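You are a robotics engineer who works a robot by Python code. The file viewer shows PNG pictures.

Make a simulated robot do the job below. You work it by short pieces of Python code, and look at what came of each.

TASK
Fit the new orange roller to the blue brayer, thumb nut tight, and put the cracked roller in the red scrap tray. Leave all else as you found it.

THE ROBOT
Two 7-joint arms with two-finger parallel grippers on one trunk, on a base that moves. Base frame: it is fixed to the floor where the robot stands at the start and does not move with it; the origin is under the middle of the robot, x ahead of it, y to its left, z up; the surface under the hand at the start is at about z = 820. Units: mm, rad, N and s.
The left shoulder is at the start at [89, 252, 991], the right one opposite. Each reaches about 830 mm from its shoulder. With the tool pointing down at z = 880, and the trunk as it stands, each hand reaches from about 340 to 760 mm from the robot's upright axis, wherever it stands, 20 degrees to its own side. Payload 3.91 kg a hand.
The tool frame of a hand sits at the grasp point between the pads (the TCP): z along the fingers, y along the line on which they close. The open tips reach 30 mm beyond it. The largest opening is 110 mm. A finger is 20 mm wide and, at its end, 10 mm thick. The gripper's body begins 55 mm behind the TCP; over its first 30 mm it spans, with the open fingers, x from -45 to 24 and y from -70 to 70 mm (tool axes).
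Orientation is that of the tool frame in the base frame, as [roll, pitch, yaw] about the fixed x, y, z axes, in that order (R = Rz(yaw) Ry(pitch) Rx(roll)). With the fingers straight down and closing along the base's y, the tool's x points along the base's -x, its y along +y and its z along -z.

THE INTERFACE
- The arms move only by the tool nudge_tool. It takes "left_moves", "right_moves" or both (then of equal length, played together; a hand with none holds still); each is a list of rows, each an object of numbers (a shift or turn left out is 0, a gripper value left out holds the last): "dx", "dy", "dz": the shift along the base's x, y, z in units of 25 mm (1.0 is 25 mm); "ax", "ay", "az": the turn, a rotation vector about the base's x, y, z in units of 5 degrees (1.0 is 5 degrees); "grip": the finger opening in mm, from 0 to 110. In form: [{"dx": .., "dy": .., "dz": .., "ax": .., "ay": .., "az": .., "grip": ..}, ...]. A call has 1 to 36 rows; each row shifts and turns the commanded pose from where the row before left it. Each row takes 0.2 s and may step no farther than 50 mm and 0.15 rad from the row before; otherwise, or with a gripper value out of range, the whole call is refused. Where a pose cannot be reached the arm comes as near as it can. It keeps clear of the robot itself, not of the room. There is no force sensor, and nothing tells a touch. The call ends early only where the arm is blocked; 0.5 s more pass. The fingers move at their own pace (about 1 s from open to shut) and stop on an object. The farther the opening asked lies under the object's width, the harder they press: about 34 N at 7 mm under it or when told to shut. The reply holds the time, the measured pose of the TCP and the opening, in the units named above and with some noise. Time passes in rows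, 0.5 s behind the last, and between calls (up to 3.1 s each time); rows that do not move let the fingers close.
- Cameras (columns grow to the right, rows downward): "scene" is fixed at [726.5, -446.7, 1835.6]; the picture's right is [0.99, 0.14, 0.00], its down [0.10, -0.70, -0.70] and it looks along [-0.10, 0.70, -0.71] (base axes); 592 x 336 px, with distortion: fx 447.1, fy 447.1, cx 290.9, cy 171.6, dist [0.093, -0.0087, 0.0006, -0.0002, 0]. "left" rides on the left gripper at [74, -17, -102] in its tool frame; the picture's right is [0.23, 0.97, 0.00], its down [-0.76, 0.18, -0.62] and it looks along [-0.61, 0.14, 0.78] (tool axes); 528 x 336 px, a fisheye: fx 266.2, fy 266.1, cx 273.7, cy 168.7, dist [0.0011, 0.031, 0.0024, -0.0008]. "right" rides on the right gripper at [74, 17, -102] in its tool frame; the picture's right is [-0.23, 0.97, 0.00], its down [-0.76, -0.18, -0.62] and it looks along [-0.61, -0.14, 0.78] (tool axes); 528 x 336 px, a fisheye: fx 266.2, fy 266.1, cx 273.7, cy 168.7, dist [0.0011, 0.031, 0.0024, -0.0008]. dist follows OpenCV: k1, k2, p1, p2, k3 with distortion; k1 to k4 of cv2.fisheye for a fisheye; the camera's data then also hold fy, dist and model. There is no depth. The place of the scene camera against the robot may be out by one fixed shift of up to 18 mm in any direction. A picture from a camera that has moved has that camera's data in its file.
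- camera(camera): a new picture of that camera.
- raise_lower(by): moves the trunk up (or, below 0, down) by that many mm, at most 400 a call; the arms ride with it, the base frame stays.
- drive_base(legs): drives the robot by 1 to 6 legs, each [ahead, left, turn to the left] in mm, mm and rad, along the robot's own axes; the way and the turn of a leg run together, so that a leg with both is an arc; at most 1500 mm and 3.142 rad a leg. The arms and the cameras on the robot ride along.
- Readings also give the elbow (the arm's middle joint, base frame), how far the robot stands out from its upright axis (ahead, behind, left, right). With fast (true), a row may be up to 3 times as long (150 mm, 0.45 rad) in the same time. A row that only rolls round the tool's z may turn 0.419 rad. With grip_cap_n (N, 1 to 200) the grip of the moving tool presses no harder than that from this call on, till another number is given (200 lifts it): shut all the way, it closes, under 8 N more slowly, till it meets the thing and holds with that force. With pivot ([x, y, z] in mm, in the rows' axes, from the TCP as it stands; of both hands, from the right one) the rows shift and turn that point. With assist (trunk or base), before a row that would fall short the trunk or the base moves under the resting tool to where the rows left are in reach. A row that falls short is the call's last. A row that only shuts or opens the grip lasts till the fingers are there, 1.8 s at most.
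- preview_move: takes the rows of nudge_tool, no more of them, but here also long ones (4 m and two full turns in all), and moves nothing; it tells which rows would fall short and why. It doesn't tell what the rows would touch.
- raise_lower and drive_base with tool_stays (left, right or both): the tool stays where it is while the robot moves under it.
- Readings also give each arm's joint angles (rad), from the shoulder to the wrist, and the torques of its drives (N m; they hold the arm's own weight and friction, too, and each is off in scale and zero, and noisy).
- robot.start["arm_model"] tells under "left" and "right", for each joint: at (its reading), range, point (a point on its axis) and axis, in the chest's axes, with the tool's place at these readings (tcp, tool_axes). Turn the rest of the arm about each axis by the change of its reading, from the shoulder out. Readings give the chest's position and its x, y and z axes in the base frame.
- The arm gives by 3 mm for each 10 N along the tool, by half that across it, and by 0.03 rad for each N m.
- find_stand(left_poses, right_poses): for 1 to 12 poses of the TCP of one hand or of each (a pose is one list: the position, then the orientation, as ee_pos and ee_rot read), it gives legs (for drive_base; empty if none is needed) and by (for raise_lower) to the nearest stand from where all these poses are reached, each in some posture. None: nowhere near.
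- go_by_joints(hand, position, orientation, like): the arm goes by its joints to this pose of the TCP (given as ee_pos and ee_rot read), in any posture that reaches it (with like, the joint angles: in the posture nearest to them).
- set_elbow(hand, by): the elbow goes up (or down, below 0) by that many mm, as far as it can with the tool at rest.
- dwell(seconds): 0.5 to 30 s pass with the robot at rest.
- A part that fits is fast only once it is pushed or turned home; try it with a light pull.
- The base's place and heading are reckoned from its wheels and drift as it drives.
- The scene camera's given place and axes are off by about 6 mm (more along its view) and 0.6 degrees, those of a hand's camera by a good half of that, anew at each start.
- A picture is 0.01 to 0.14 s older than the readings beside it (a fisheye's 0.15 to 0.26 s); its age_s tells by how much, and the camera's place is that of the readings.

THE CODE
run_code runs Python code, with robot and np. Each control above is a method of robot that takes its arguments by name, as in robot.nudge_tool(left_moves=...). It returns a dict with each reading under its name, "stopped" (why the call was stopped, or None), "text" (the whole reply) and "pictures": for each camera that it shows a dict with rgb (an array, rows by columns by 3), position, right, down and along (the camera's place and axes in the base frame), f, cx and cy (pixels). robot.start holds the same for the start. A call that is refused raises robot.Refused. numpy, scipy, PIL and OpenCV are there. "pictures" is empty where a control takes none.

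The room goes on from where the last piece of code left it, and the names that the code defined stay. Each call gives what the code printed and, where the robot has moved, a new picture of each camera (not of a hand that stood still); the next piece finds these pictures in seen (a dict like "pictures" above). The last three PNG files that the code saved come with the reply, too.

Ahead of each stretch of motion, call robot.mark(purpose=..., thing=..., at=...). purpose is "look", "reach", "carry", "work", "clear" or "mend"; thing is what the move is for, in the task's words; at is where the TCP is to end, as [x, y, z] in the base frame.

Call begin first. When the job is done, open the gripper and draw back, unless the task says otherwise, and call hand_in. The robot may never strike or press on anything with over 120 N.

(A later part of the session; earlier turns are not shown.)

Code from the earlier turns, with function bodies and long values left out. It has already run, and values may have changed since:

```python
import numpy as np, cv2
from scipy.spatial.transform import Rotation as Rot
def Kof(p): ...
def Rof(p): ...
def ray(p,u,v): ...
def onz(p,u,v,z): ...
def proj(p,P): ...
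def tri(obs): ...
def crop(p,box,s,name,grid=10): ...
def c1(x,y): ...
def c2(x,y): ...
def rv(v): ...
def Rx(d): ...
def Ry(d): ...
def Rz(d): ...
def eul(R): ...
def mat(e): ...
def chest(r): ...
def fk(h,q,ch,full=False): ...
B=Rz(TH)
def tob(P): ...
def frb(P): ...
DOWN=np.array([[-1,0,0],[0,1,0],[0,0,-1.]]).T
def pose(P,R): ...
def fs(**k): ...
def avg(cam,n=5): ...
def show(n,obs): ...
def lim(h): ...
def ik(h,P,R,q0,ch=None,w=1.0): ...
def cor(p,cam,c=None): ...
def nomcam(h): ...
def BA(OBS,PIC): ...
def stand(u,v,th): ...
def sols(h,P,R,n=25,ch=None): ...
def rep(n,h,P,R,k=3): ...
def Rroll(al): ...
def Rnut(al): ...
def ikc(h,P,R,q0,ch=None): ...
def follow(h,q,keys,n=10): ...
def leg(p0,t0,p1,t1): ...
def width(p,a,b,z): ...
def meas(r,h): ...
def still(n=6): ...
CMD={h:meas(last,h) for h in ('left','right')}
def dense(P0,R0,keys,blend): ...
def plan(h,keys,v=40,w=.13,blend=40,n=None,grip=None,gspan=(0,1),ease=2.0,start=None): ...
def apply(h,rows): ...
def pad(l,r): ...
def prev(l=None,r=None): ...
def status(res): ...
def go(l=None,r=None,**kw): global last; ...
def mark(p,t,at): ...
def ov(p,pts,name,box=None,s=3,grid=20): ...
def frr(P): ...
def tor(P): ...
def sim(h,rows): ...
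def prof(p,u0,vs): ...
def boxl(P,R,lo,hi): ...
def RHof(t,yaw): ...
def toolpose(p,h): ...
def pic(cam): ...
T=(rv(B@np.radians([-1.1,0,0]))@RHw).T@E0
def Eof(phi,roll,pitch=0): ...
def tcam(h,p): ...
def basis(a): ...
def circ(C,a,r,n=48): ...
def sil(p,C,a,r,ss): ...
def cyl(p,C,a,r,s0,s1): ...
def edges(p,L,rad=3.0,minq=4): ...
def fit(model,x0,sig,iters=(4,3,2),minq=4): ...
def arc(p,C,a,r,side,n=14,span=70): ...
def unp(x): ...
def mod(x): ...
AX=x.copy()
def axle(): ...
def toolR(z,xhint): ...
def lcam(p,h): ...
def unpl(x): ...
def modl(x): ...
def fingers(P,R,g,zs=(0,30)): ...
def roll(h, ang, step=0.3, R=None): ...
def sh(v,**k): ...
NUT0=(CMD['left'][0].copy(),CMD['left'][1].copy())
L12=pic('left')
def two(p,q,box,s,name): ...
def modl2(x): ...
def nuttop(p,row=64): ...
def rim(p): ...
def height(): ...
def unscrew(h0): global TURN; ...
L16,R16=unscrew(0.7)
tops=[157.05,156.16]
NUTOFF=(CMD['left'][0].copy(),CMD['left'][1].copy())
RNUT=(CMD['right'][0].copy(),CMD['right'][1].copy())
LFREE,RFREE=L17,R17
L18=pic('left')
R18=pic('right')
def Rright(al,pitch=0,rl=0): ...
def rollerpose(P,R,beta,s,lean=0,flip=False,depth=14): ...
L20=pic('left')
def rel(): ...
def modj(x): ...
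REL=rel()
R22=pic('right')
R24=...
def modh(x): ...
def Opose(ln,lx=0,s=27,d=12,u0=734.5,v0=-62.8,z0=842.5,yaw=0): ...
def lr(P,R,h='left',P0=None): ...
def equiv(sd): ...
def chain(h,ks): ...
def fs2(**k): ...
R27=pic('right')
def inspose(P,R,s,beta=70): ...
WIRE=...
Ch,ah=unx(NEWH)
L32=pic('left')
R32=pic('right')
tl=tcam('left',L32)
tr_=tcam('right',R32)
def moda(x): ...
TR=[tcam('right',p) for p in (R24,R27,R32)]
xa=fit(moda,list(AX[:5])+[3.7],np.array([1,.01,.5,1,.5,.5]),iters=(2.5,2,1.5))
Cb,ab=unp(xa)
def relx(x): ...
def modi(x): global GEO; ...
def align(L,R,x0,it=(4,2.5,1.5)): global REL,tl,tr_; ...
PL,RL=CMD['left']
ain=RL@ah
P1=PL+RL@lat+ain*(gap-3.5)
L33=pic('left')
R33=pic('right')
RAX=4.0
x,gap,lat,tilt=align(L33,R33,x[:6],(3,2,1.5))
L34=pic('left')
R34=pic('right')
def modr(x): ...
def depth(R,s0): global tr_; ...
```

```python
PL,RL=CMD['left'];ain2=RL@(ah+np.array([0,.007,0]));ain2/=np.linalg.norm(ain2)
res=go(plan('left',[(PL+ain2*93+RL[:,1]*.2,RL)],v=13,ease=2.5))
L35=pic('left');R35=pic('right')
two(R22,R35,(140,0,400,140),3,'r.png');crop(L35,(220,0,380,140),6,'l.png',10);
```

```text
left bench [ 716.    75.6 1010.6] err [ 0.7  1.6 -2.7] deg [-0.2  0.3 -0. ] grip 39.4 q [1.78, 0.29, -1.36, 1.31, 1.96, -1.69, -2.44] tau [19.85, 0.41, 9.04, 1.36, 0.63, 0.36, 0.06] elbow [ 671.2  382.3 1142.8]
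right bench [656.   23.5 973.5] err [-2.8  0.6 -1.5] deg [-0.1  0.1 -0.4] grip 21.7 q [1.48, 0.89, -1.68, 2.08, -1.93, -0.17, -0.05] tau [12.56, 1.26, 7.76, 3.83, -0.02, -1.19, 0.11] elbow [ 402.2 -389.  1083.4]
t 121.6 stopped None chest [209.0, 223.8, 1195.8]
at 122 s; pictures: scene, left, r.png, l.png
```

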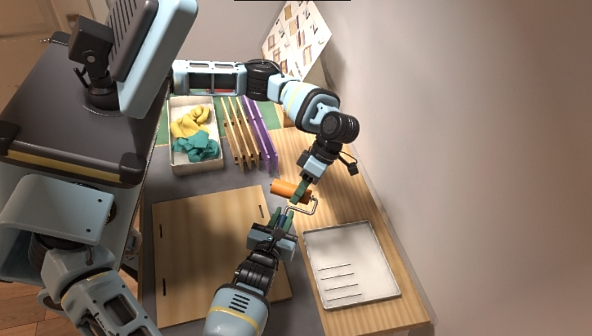

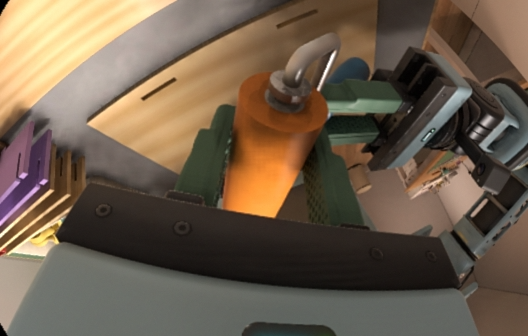

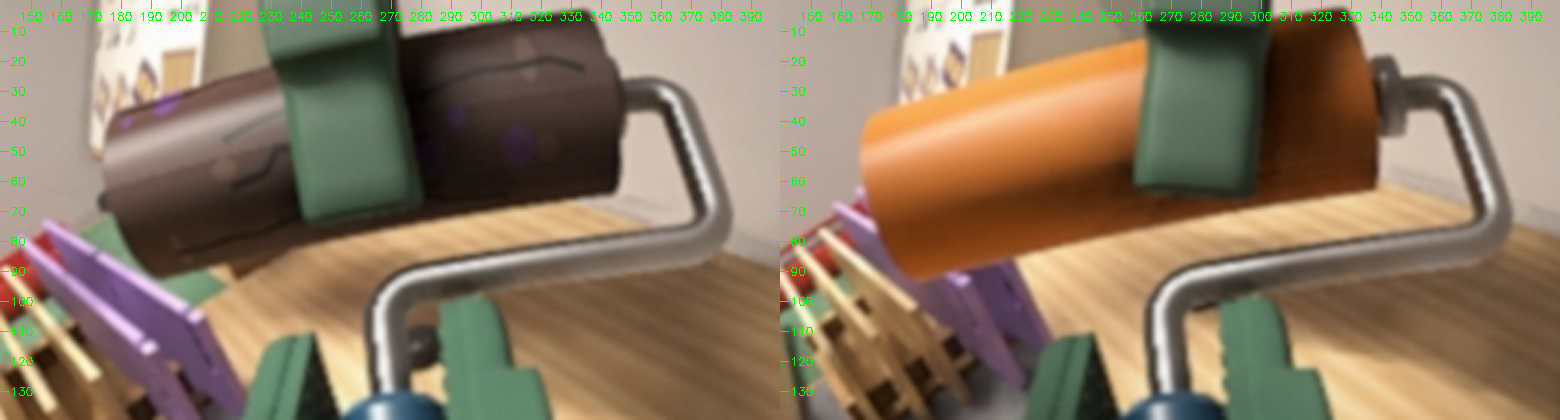

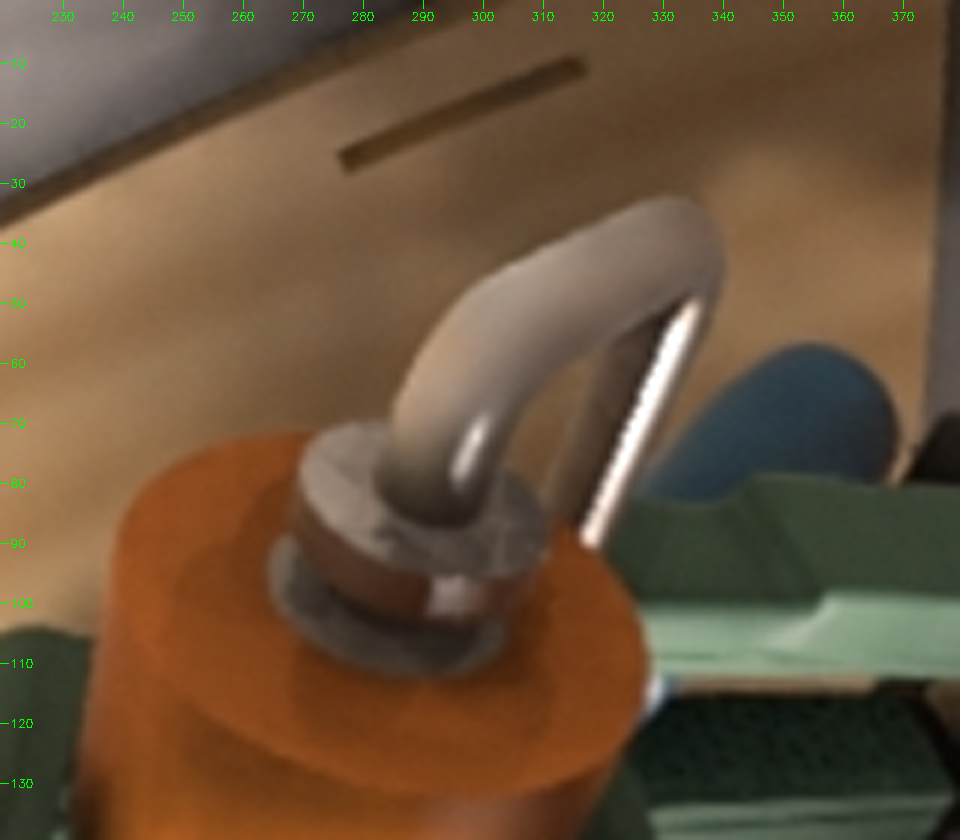

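```python
res=go([sh(ain2*3),sh(ain2*2),sh(ain2*.8),{'dx':0.}])
L36=pic('left');R36=pic('right')
two(R22,R36,(140,0,400,140),3,'r.png');crop(L36,(220,0,380,140),5,'l.png',10);
```

```text
left bench [ 718.    73.1 1010.9] err [-2.3  1.9 -1.7] deg [-0.3  0.3 -0.1] grip 39.4 q [1.78, 0.27, -1.36, 1.28, 1.96, -1.7, -2.45] tau [19.59, 0.53, 9.33, 0.12, 0.38, 0.57, 0.02] elbow [ 673.6  377.  1143.5]
right bench [658.7  21.5 972.8] err [-0.1 -1.4 -2.2] deg [-0.   0.1 -0.7] grip 21.7 q [1.47, 0.89, -1.68, 2.08, -1.92, -0.16, -0.05] tau [11.7, 0.16, 7.83, 5.42, -0.13, -1.0, 0.0] elbow [ 401.8 -390.2 1080.4]
t 122.4 stopped None chest [209.0, 223.8, 1195.8]
at 122 s; pictures: scene, left, r.png, l.png
```

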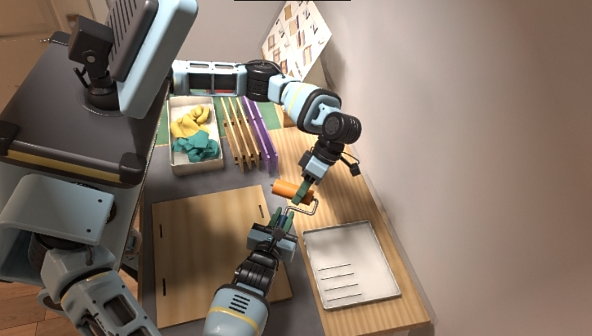

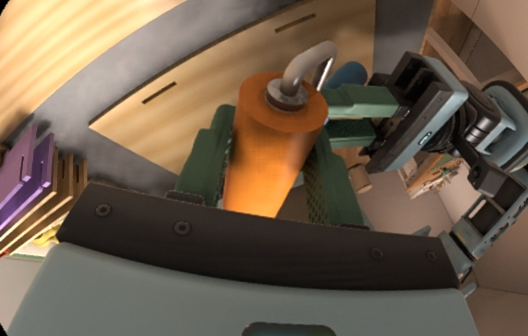

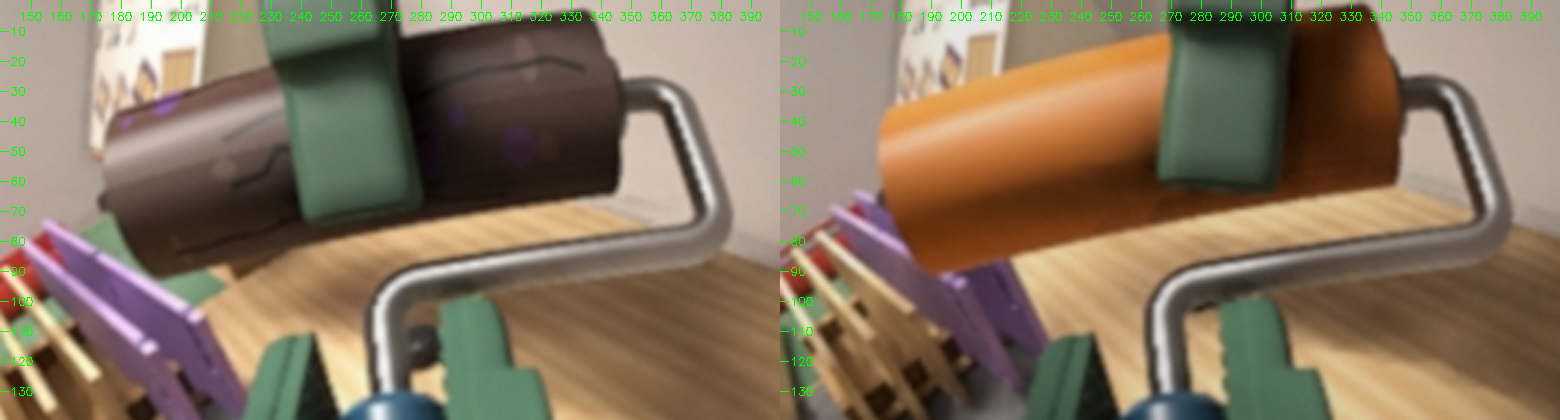

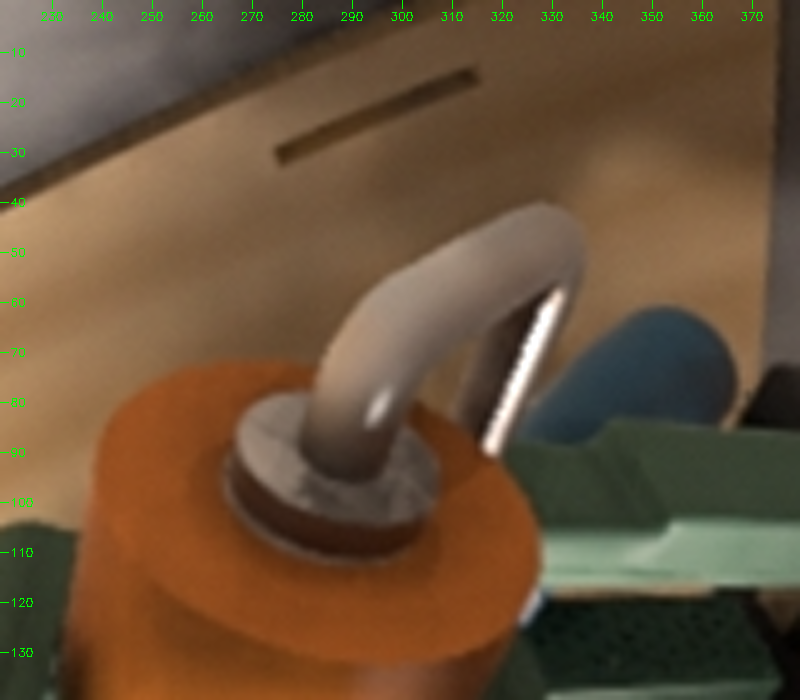

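```python
PL,RL=CMD['left']
mark('clear','new orange roller',PL-RL[:,2]*55)
res=go([sh(-ain2*.5,grip=56.),{'dx':0.},{'dx':0.}])
PL,RL=CMD['left'];RP=B@Rz(-10)@DOWN;Pnut=frb([795,320.5,850])
keys=[(PL-RL[:,2]*60,RL),(frb([780,230,1045]),B@Rz(-110)@DOWN),(Pnut+[0,0,85],RP),(Pnut+[0,0,38],RP)]
lrows=plan('left',keys,v=34,w=.145,blend=50,ease=2)
for w_ in lrows[8:]: w_['grip']=42.
PN=frr([445,-35,985]);RN=Eof(35,70)@T.T
rrows=[{'dx':0.}]*12+plan('right',[(PN,RN)],n=len(lrows)-13,ease=3)
sl=sim('left',lrows);sr=sim('right',rrows+[{}]*3);LP2=np.array([[0,33,25],[0,-33,25],[74,-17,-102],[0,50,-70],[0,-50,-70],[0,0,-190],[0,0,-130]],float)
print([int(np.linalg.norm((a[0]+LP2@a[1].T)[:,None]-(b[0]+WIRE@b[1].T)[None],axis=2).min()) for a,b in zip(sl,sr)])
t=prev(lrows,rrows)
if 'every row' in t:
    mark('reach','thumb nut',Pnut);res=go(lrows,rrows);L37=pic('left');R37=pic('right')
    crop(L37,(220,60,330,150),9,'l.png',10);two(R18,R37,(140,0,400,140),3,'r.png')
```

```text
left bench [ 718.2   73.  1010.8] err [-1.7  1.6 -1.9] deg [-0.3  0.3 -0.1] grip 56.2 q [1.78, 0.27, -1.36, 1.28, 1.96, -1.7, -2.45] tau [18.82, 1.05, 8.41, 1.01, 0.57, 0.08, -0.01] elbow [ 673.6  377.  1143.5]
right bench [657.3  21.9 974.4] err [-1.5 -1.  -0.6] deg [-0.3  0.2 -0.2] grip 21.7 q [1.48, 0.89, -1.68, 2.08, -1.93, -0.16, -0.05] tau [13.14, 0.9, 8.34, 4.25, -0.05, -1.45, 0.14] elbow [ 401.9 -388.5 1082.9]
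t 123.8 stopped None chest [209.0, 223.8, 1195.8]
[29, 35, 55, 52, 51, 53, 59, 67, 78, 91, 105, 120, 135, 151, 157, 160, 162, 165, 164, 161, 160, 161, 163, 167, 173, 180, 188, 198, 204, 207]
30 29 every row is in reach
left bench [795.9 324.  887.2] err [ 0.9  3.5 -0.8] deg [ 0.2 -0.1 -0.3] grip 42.1 q [1.8, 0.87, -1.71, 1.69, 1.44, -1.34, 0.86] tau [15.13, 2.12, 8.85, 0.21, 0.15, 0.12, -0.04] elbow [ 617.7  564.3 1154.4]
right bench [672.3  23.7 983.4] err [-2.2 -1.2 -1.6] deg [-0.3 -0.1 -0.1] grip 21.7 q [1.18, 0.83, -1.2, 2.08, -1.7, 0.28, 0.88] tau [12.97, 2.27, 8.29, 4.92, 0.08, -1.34, 0.12] elbow [ 385.6 -372.9 1027.2]
t 130.3 stopped None chest [209.2, 224.1, 1196.1]
at 130 s; pictures: scene, right, left, l.png, r.png
```

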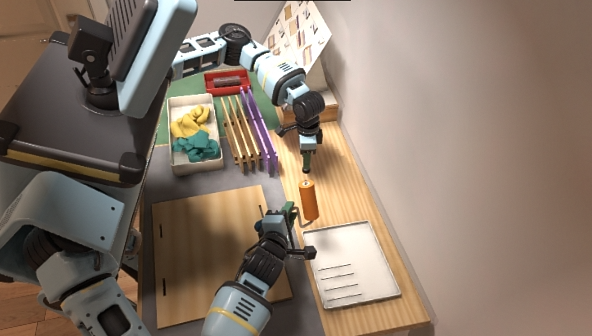

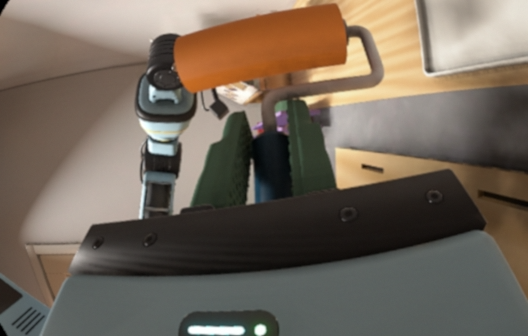

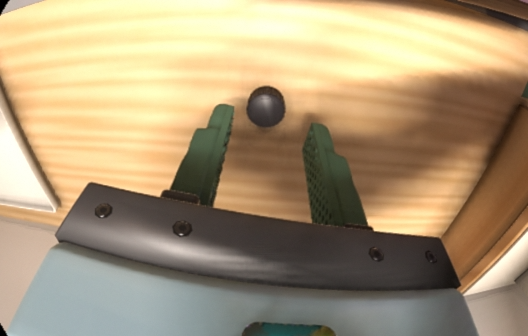

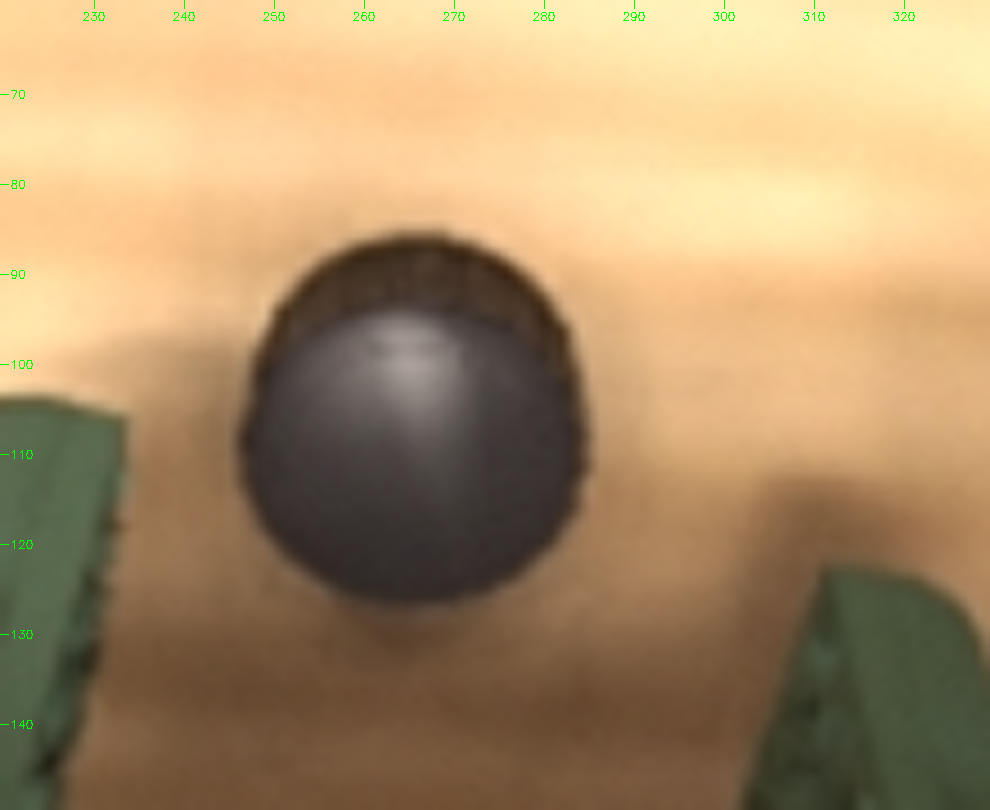

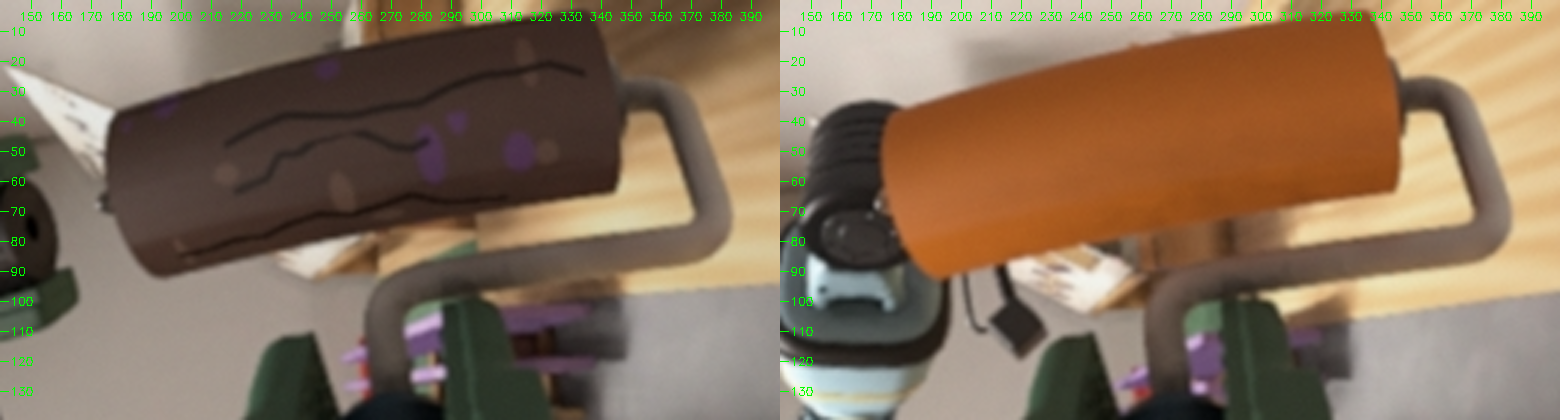

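```python
def modn(x):
    C=np.array(x[:3]);a=np.array([0,0,-1.]);p=tl
    return [(p,arc(p,C,a,x[3],1,16,SP)),(p,arc(p,C+a*x[4],a,x[3]-x[5],-1,16,SP))]
SP=85;tl=tcam('left',L20);xn=fit(modn,[-1,0,30.5,12.5,15,0],np.array([2,2,.01,.5,2,.5]),iters=(3,2,1.5));print(xn.round(2).tolist())
tl=tcam('left',L37);x=fit(modn,[0,-3,67]+list(xn[3:]),np.array([3,3,.6,.01,.01,.01]),iters=(5,2,1.5));print(x.round(2).tolist())
SP=55
for p in (L12,L16,LFREE,L18):
    tl=tcam('left',p);print(fit(modn,list(xn),np.array([2,2,.01,.01,.01,.01]),iters=(4,2,1.5),minq=2).round(2).tolist())
```

```text
n 38 med 0.14 sd [0.25, 0.1, 0.01, 0.19, 0.66, 0.29]
[-1.34, 1.02, 30.5, 12.5, 12.94, -0.04]
n 38 med 0.11 sd [0.33, 0.11, 0.69, 0.01, 0.01, 0.01]
[-1.77, -2.59, 68.04, 12.5, 12.94, -0.04]
n 37 med 0.1 sd [0.06, 0.1, 0.01, 0.05, 0.01, 0.01]
[0.03, 0.15, 30.5, 12.84, 12.94, -0.04]
n 31 med 0.16 sd [0.09, 0.16, 0.01, 0.01, 0.01, 0.01]
[-0.44, 0.3, 30.5, 12.5, 12.94, -0.04]
n 24 med 0.16 sd [0.09, 0.19, 0.01, 0.01, 0.01, 0.01]
[-0.98, 0.03, 30.5, 12.5, 12.94, -0.04]
n 25 med 0.1 sd [0.09, 0.14, 0.01, 0.01, 0.01, 0.01]
[-2.04, 0.39, 30.5, 12.5, 12.94, -0.04]
at 130 s; pictures: none, as the robot has not moved
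```

```python
PL,RL=CMD['left'];Pn=PL+RL@np.array([-1.5,-2.8,35.5])
mark('reach','thumb nut',Pn)
res=go(plan('left',[(Pn,RL)],v=14,ease=2.5,grip=34)+[{'dx':0.}]);L38=pic('left')
SP=85;tl=tcam('left',L38);x=fit(modn,[0,0,32]+list(xn[3:]),np.array([3,3,1,.01,.01,.01]),iters=(4,2,1.5));print(x.round(2).tolist())
two(L20,L38,(220,80,330,180),7,'l.png')
```

```text
left bench [795.2 319.1 849.9] err [-0.8  1.6 -2.6] deg [ 0.2  0.  -0.4] grip 34.4 q [1.73, 0.83, -1.72, 1.64, 1.4, -1.28, 0.86] tau [16.08, 3.44, 8.38, 0.96, 0.04, 0.16, 0.03] elbow [ 618.7  555.6 1136. ]
right bench [672.3  23.5 983.3] err [-2.2 -1.4 -1.7] deg [-0.3 -0.1 -0.1] grip 21.7 q [1.18, 0.83, -1.2, 2.08, -1.7, 0.28, 0.87] tau [13.79, 2.03, 8.26, 5.12, 0.14, -1.34, 0.05] elbow [ 385.6 -372.9 1027.2]
t 131.7 stopped None chest [209.2, 224.0, 1196.1]
n 37 med 0.13 sd [0.28, 0.11, 0.47, 0.01, 0.01, 0.01]
[-0.83, 3.24, 31.25, 12.5, 12.94, -0.04]
at 132 s; pictures: scene, left, l.png
```

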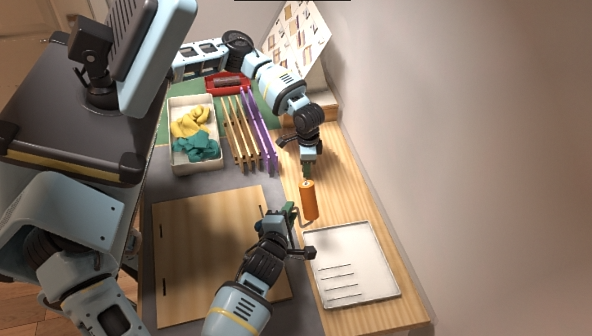

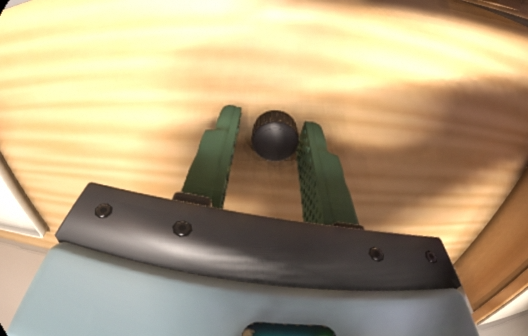

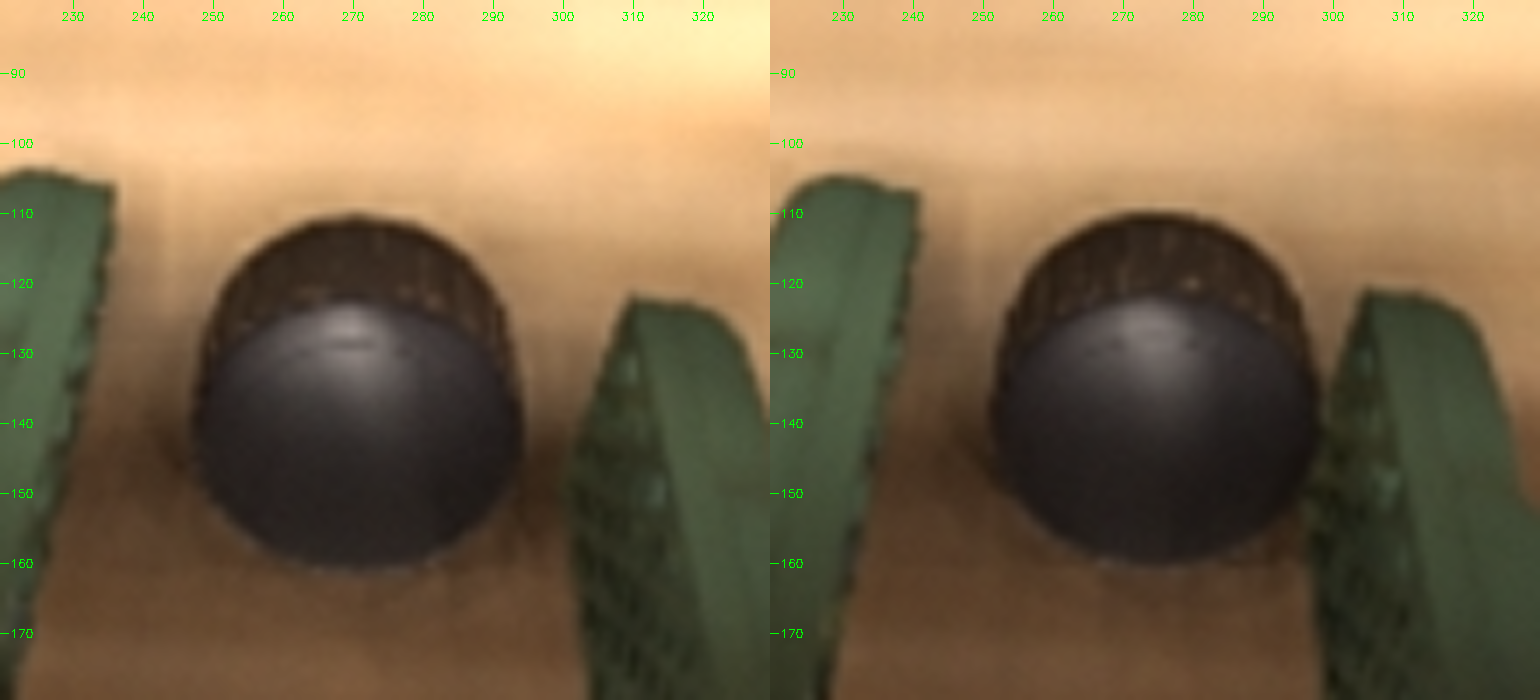

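```python
PL,RL=CMD['left'];d=RL@np.array([-.8,3.0,-.3])
res=go([sh(d),{'dx':0.},{'grip':0.},{'dx':0.}]);L39=pic('left')
SP=55;tl=tcam('left',L39);x=fit(modn,[0,0,31.4]+list(xn[3:]),np.array([3,3,.01,.01,.01,.01]),iters=(3,2,1.5));print(x.round(2).tolist());NH=x[:3].copy()
# same hand-to-hand pose as when the nut came off
Pr0,Rr0=RNUT;Pr1,Rr1=CMD['right']
def remap(P,R): return Pr1+Rr1@Rr0.T@(P-Pr0),Rr1@Rr0.T@R
N0=remap(NUT0[0],NUTOFF[1]);an=-N0[1][:,2];Pover=N0[0]+an*28.7
PL,RL=CMD['left'];w=Rot.from_matrix(N0[1]@RL.T).as_rotvec();print(np.degrees(w))
keys=[(PL+[0,0,70],RL),(frb([775,250,1085]),rv(w*.55)@RL),(Pover+an*22,N0[1]),(Pover,N0[1])]
lrows=plan('left',keys,v=36,w=.145,blend=50,ease=3)+[{'dx':0.}]*2
sl=sim('left',lrows);LP3=np.array([[0,0,30],[74,-17,-102],[0,50,-70],[0,-50,-70]],float)
print([int(np.linalg.norm((a[0]+LP3@a[1].T)[:,None]-(Pr1+WIRE@Rr1.T)[None],axis=2).min()) for a in sl])
t=prev(lrows)
if 'every row' in t:
    mark('carry','thumb nut',N0[0]+an*5);res=go(lrows);L40=pic('left');R40=pic('right')
    two(L18,L40,(220,40,330,180),7,'l.png');two(R18,R40,(110,25,220,125),8,'r.png')
```

```text
left bench [796.1 321.9 851. ] err [-1.2  1.6 -1.8] deg [ 0.2 -0.  -0. ] grip 23.8 q [1.73, 0.83, -1.72, 1.64, 1.4, -1.29, 0.86] tau [15.98, 2.69, 8.56, 0.87, 0.13, 0.07, 0.01] elbow [ 622.7  557.1 1132.7]
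right bench [672.2  23.6 983.2] err [-2.2 -1.3 -1.8] deg [-0.3 -0.1 -0.1] grip 21.7 q [1.18, 0.83, -1.2, 2.08, -1.7, 0.28, 0.87] tau [13.42, 1.69, 8.16, 4.47, 0.19, -1.36, 0.1] elbow [ 385.6 -372.9 1027.2]
t 132.9 stopped None chest [209.2, 224.0, 1196.1]
n 38 med 0.1 sd [0.07, 0.11, 0.01, 0.01, 0.01, 0.01]
[0.27, -0.02, 31.4, 12.5, 12.94, -0.04]
[-20.7   0.3  79.3]
[215, 210, 203, 191, 181, 176, 178, 183, 168, 144, 113, 83, 57, 38, 22, 17, 17, 17]
18 0 every row is in reach
left bench [ 722.9  103.7 1077.8] err [-1.7  1.2 -0.9] deg [ 0.1  0.1 -0.4] grip 23.8 q [2.07, 0.54, -1.54, 1.87, 1.62, -1.32, 2.75] tau [15.96, 0.7, 9.49, -1.24, 0.12, 0.4, 0.01] elbow [ 660.6  466.6 1234.5]
right bench [672.5  23.7 983.8] err [-2.  -1.2 -1.2] deg [-0.2  0.3  0. ] grip 21.7 q [1.18, 0.83, -1.21, 2.07, -1.69, 0.28, 0.87] tau [13.22, 2.18, 8.41, 4.87, 0.12, -1.29, 0.14] elbow [ 383.7 -373.4 1029. ]
t 136.7 stopped None chest [209.5, 223.3, 1198.2]
at 137 s; pictures: scene, left, l.png, r.png
```

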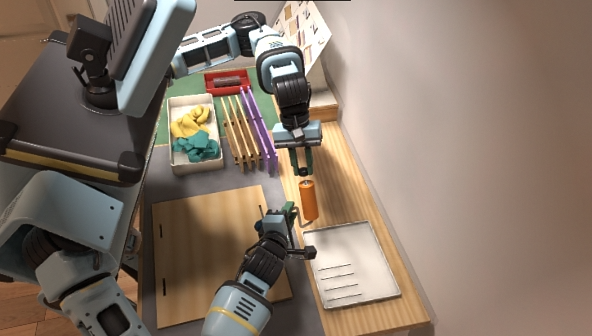

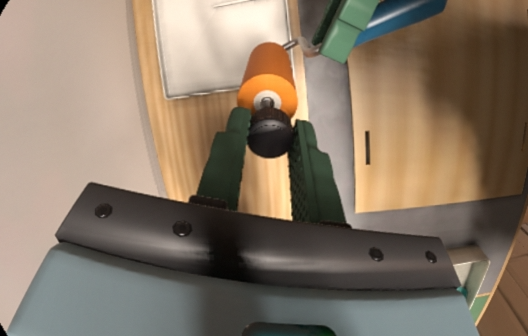

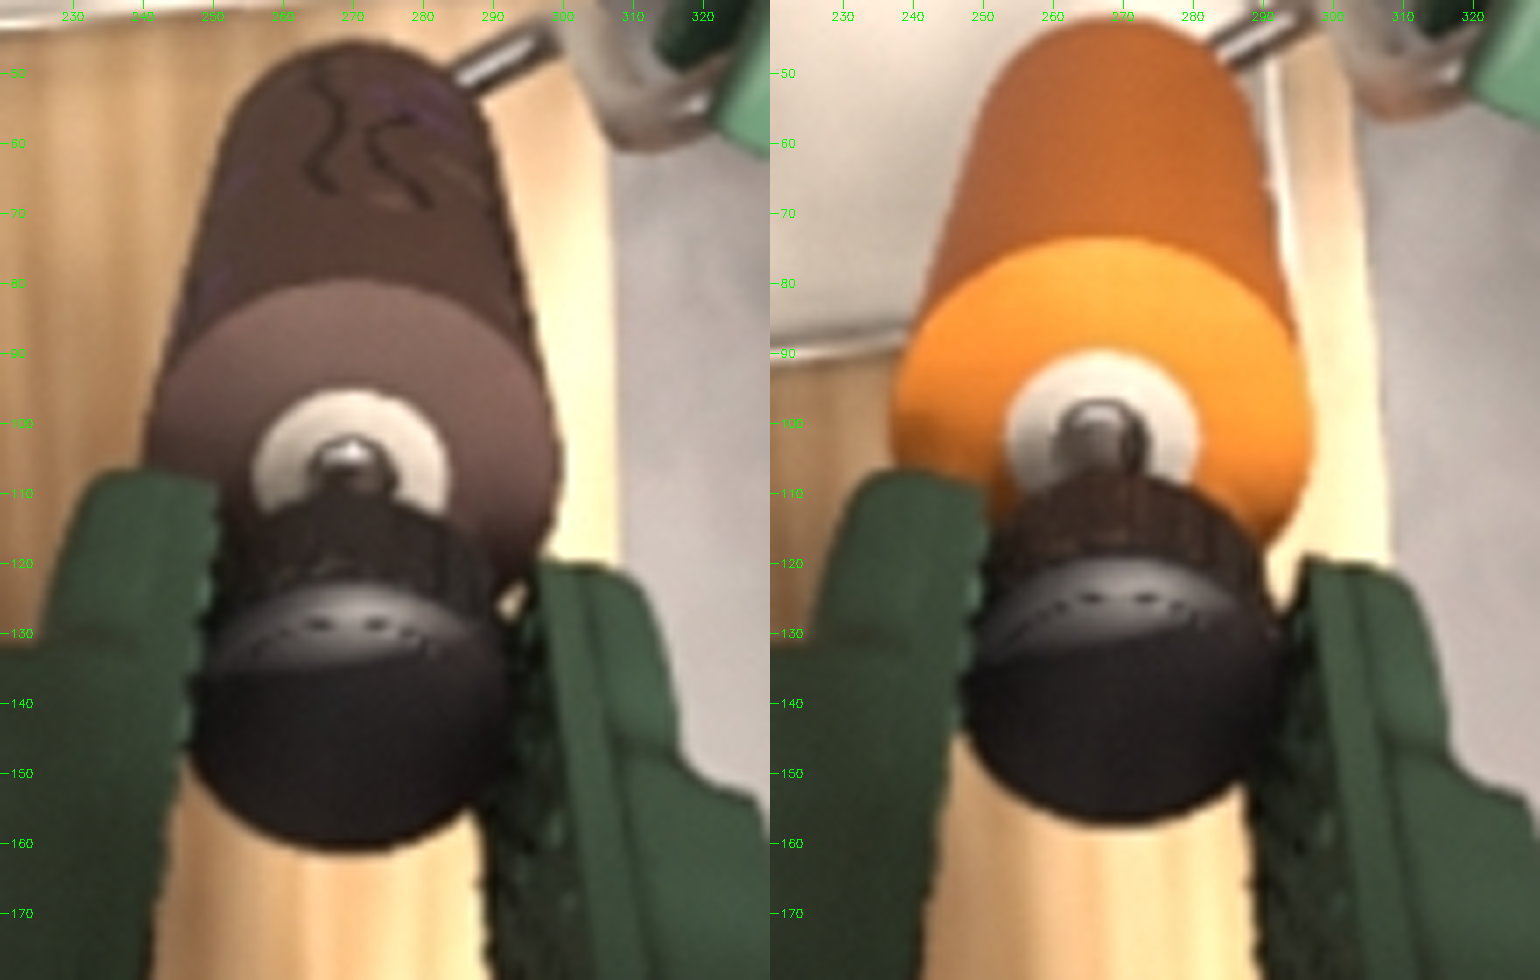

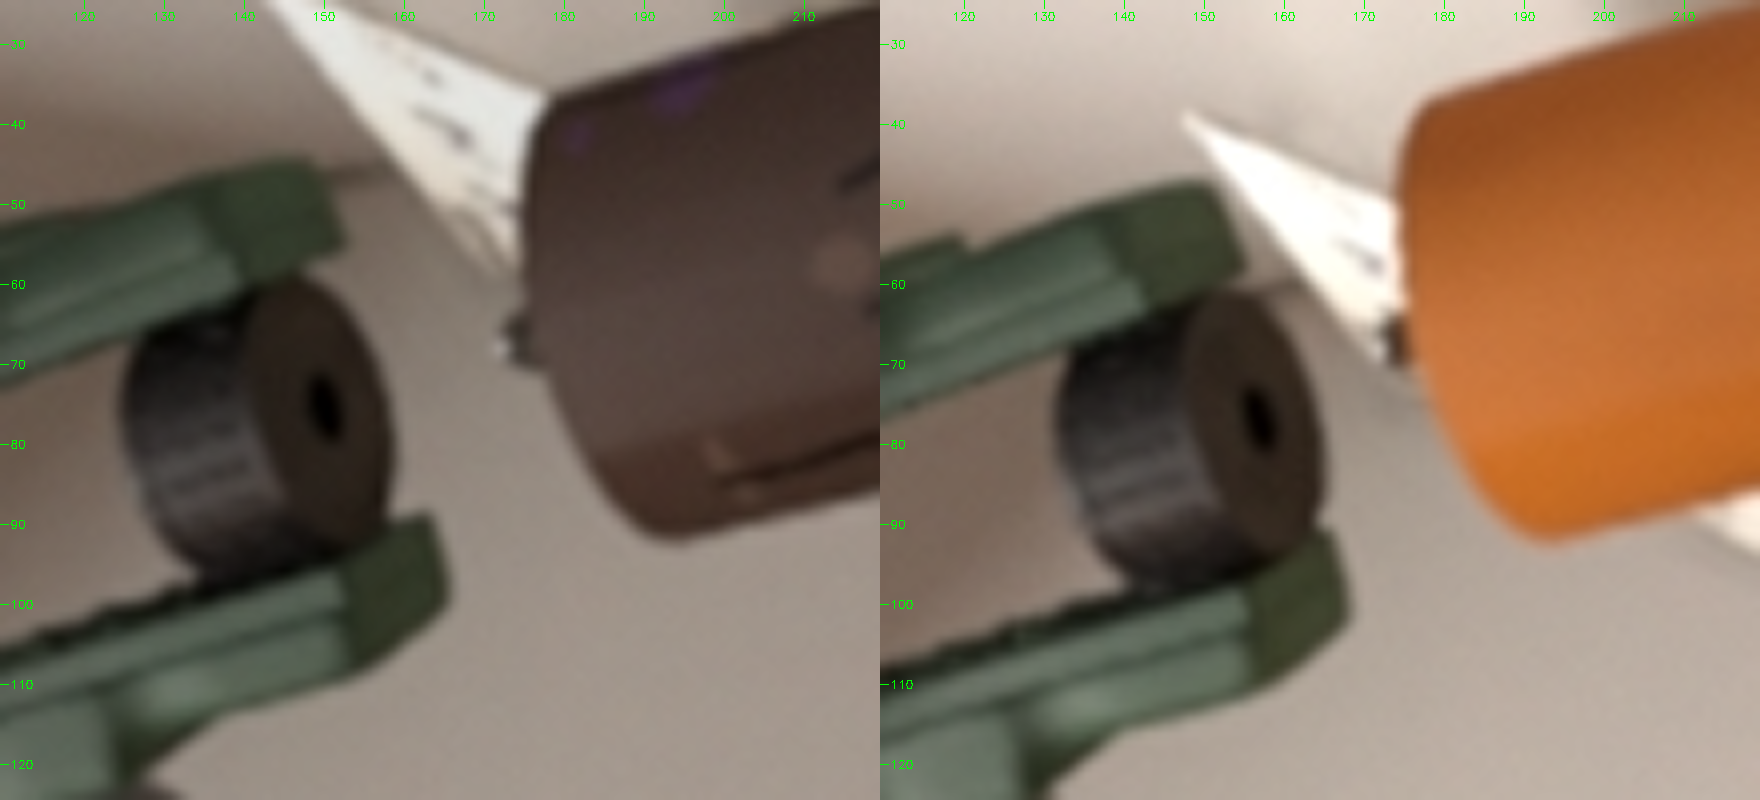

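```python
def modk(x):
    Cl,al=unpl(x[:5]);N=x[5:8];zt=np.array([0,0,-1.])
    t,Rr=REL;Rr=rv(np.cross(Rr@ab,al))@Rr;Rr=rv(al*x[8]/100)@Rr;t=Cl-Rr@Cb
    Nr=Rr.T@(N-t);zr=Rr.T@zt
    o=[(tl,L) for L in sil(tl,Cl,al,20,np.linspace(-96,-25,12))]+[(tl,arc(tl,Cl,al,20,1,18,SPR)),(tl,arc(tl,Cl-al*100,al,20,1,12,80))]
    if SPR>70: o+=[(tl,arc(tl,Cl,al,9,1,12,80))]
    o+=[(tl,arc(tl,N,zt,12.5,1,14,50)),(tl,arc(tl,N+zt*12.94,zt,12.54,-1,14,55))]
    if SPR>70: o+=[(tr_,arc(tr_,Nr,zr,12.5,-1,12,50)),(tr_,arc(tr_,Nr,zr,3,-1,7,85)),(tr_,arc(tr_,Nr,zr,3,1,7,85))]
    o+=[(tr_,arc(tr_,Nr+zr*x[9],zr,12.5,1,10,50))]
    global GEO;GEO=(Cl,al,N,Nr,zr);return o
def nutalign(L,R,z0,N0_,draw=True,spr=85,sn=(1,.3,1.5),hn=(14.5,1)):
    global tl,tr_,SPR
    SPR=spr;tl=tcam('left',L);tr_=tcam('right',R)
    x=fit(modk,list(z0)+[0,0]+list(N0_)+[0,hn[0]],np.array([3,3,3,1.5,1.5,*sn,1.2,hn[1]]),iters=(4,2.5,1.5),minq=2);modk(x);Cl,al,N,Nr,zr=GEO
    d=Cl+al*10-N;print(x.round(2).tolist(),'tip rel. nut',d.round(2).tolist())
    if draw:
        ov(tl,cyl(tl,Cl,al,20,-100,0)+cyl(tl,Cl,al,3,0,10)+cyl(tl,N,np.array([0,0,-1.]),12.5,0,13),'l.png',(220,35,330,175),7,10)
        ov(tr_,cyl(tr_,Nr,zr,12.5,0,x[9])+[circ(Nr,zr,3)]+cyl(tr_,Cb,ab,3,0,10),'r.png',(110,25,220,125),9,10)
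    return x,d
REL=rel()
x18,d18=nutalign(L18,R18,[-1,0,59],[-2,.3,30],False)
x40,d40=nutalign(L40,R40,[3,-1,57],NH)
```

```text
n 134 med 0.1 sd [0.17, 0.08, 0.46, 0.19, 0.14, 0.28, 0.12, 0.42, 1.2, 0.18]
[-0.42, -0.03, 57.32, -0.3, 0.35, 0.19, 0.02, 27.61, 0.03, 13.28] tip rel. nut [-0.64, -0.01, 19.71]
n 137 med 0.15 sd [0.16, 0.07, 0.46, 0.24, 0.16, 0.27, 0.11, 0.41, 1.2, 0.19]
[2.96, -2.66, 57.47, -0.18, -0.15, 0.43, -0.07, 30.81, -0.11, 13.37] tip rel. nut [2.5, -2.6, 16.66]
at 137 s; pictures: l.png, r.png
```

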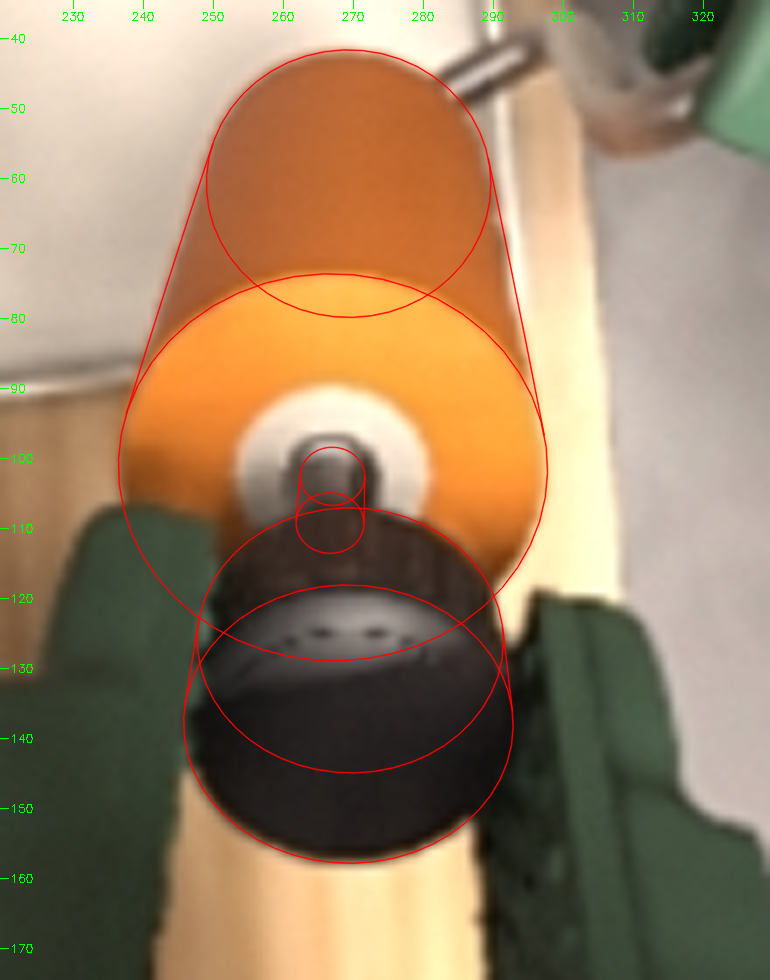

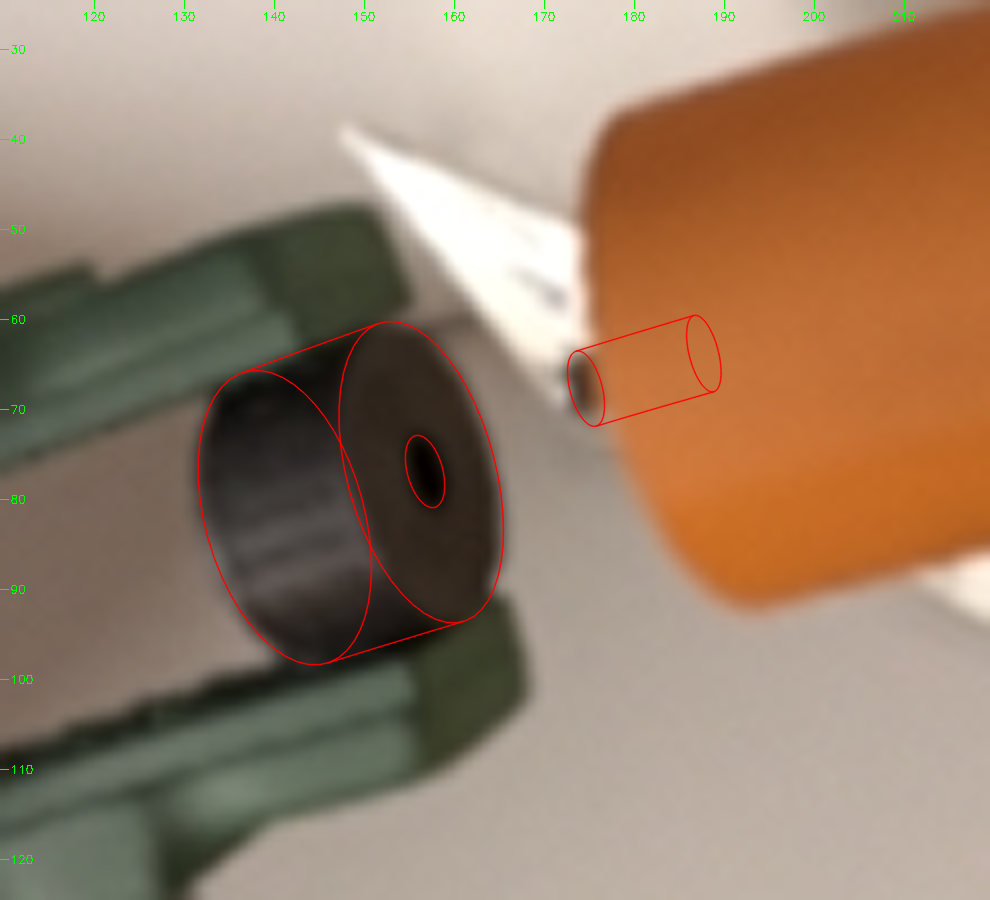

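```python
PL,RL=CMD['left'];dl=RL@np.array([d40[0],d40[1],0])
res=go([sh(dl*.6-an*3),sh(dl*.4-an*6),sh(-an*3.5),sh(-an*1.2),{'dx':0.},{'dx':0.}]);L41=pic('left');R41=pic('right')
x41,d41=nutalign(L41,R41,[.4,0,43.8],x40[5:8],sn=(.1,.1,.2),hn=(13.35,.1),spr=72)
```

```text
left bench [ 727.4   95.3 1065.8] err [-0.1  0.1 -1.2] deg [ 0.1  0.  -0.4] grip 23.8 q [2.05, 0.52, -1.55, 1.85, 1.6, -1.3, 2.75] tau [16.67, 1.17, 9.35, -0.97, 0.03, 0.4, -0.01] elbow [ 663.9  458.3 1225.1]
right bench [672.5  23.6 983.8] err [-1.9 -1.3 -1.2] deg [-0.2  0.3  0. ] grip 21.7 q [1.18, 0.83, -1.21, 2.07, -1.69, 0.28, 0.87] tau [13.27, 1.87, 8.11, 4.54, 0.12, -1.3, 0.05] elbow [ 382.2 -371.6 1030. ]
t 138.0 stopped None chest [209.5, 223.3, 1198.2]
n 123 med 0.13 sd [0.09, 0.09, 0.18, 0.21, 0.18, 0.08, 0.08, 0.13, 1.2, 0.09]
[0.95, 0.75, 43.59, -0.35, -0.15, 0.42, -0.04, 30.81, -0.04, 13.34] tip rel. nut [0.5, 0.77, 2.78]
at 138 s; pictures: scene, left, l.png, r.png
```

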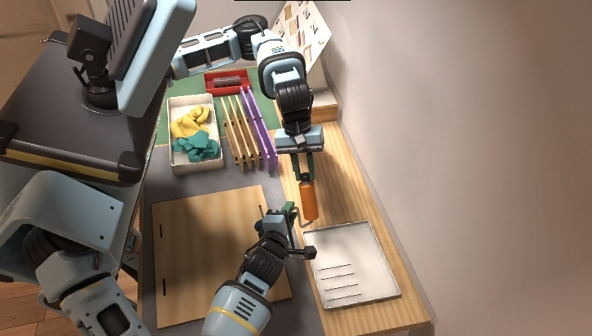

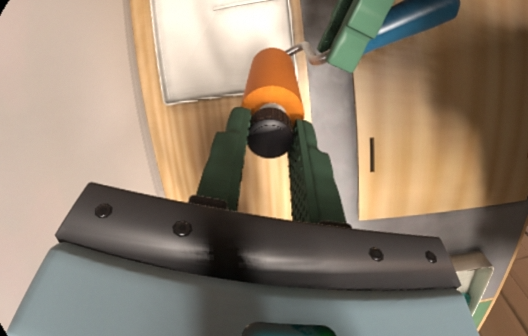

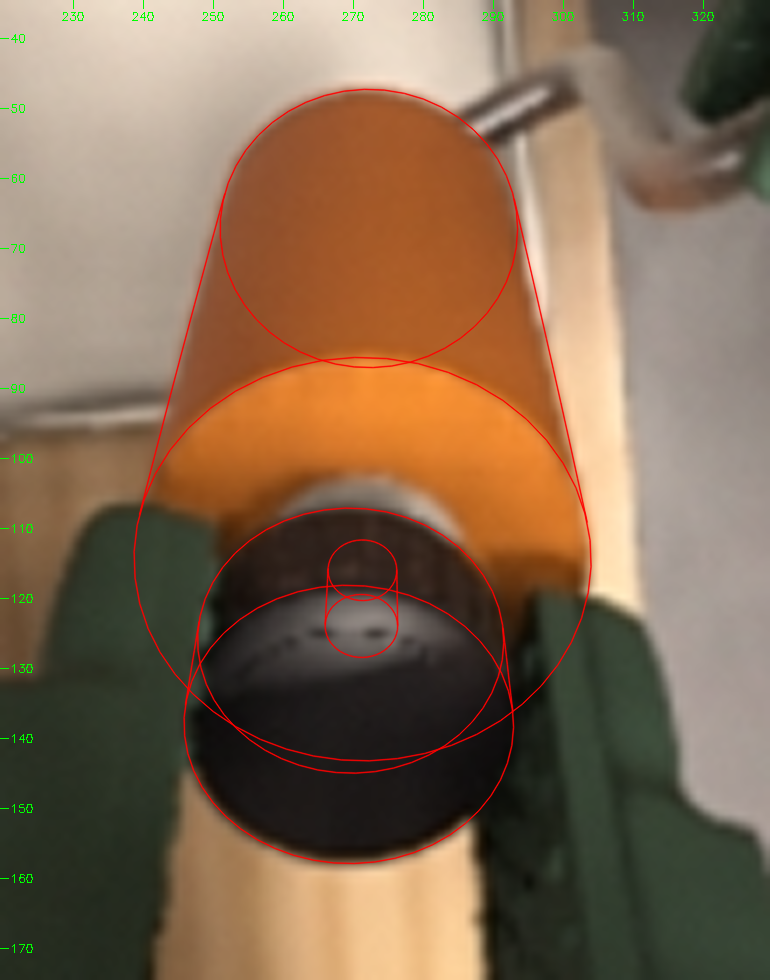

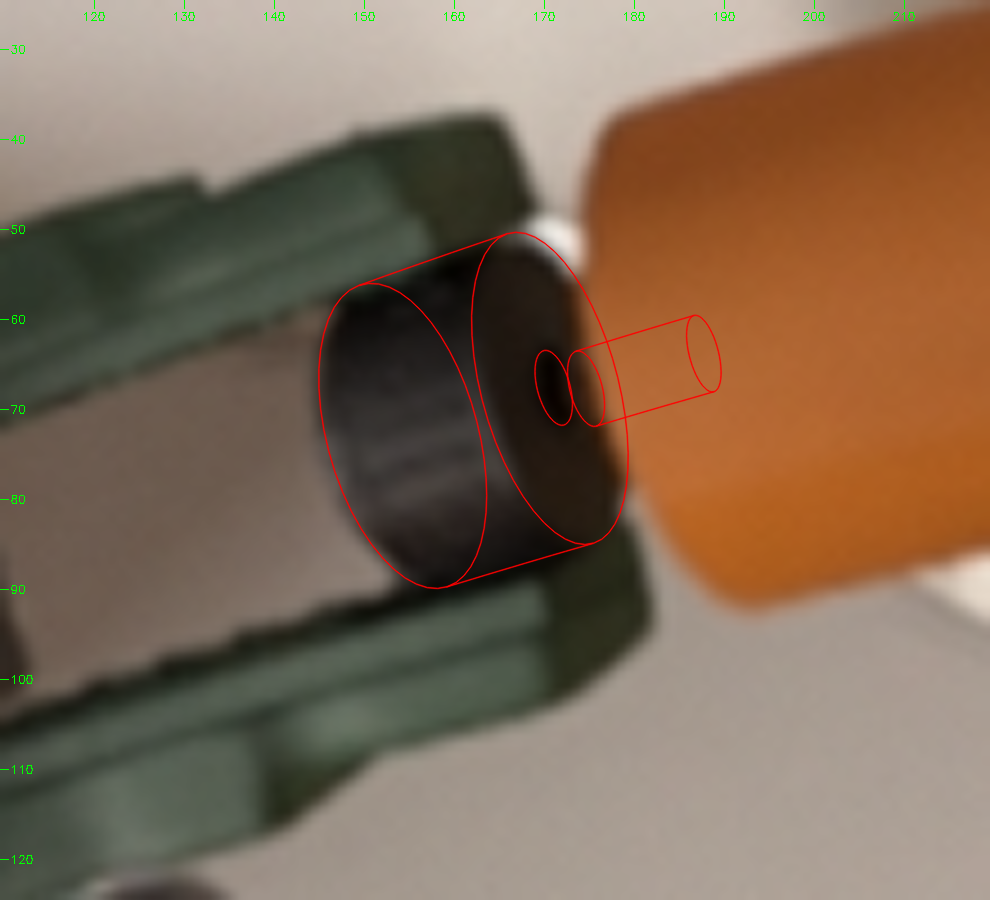

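```python
dl=RL@np.array([.55,.6,0])
mark('work','thumb nut',CMD['left'][0]-an*11)
res=go([sh(dl-an*1.0),sh(-an*2),sh(-an*2),sh(-an*1.2),{'dx':0.}]);L42=pic('left');R42=pic('right')
print(nuttop(R41,70),nuttop(R42),nuttop(RFREE),tops)
two(LFREE,L42,(220,40,330,180),5,'l.png');two(RFREE,R42,(120,25,220,125),8,'r.png')
```

```text
left bench [ 725.2   94.8 1060.8] err [-2.2  1.9 -0.3] deg [ 0.1 -0.  -0.3] grip 23.8 q [2.04, 0.52, -1.56, 1.85, 1.58, -1.29, 2.76] tau [15.92, 1.57, 8.8, -0.11, 0.25, 0.27, -0.02] elbow [ 665.1  458.  1223.1]
right bench [672.1  24.1 983.2] err [-2.4 -0.8 -1.8] deg [-0.2  0.1  0.3] grip 21.7 q [1.18, 0.83, -1.21, 2.07, -1.67, 0.28, 0.85] tau [13.9, 1.91, 9.15, 3.73, 0.02, -1.48, 0.19] elbow [ 382.2 -371.6 1030. ]
t 139.2 stopped None chest [209.6, 223.3, 1198.2]
144.62 152.14 151.01 [157.05, 156.16, np.float64(155.28), np.float64(154.14), np.float64(151.01)]
at 139 s; pictures: scene, left, l.png, r.png
```

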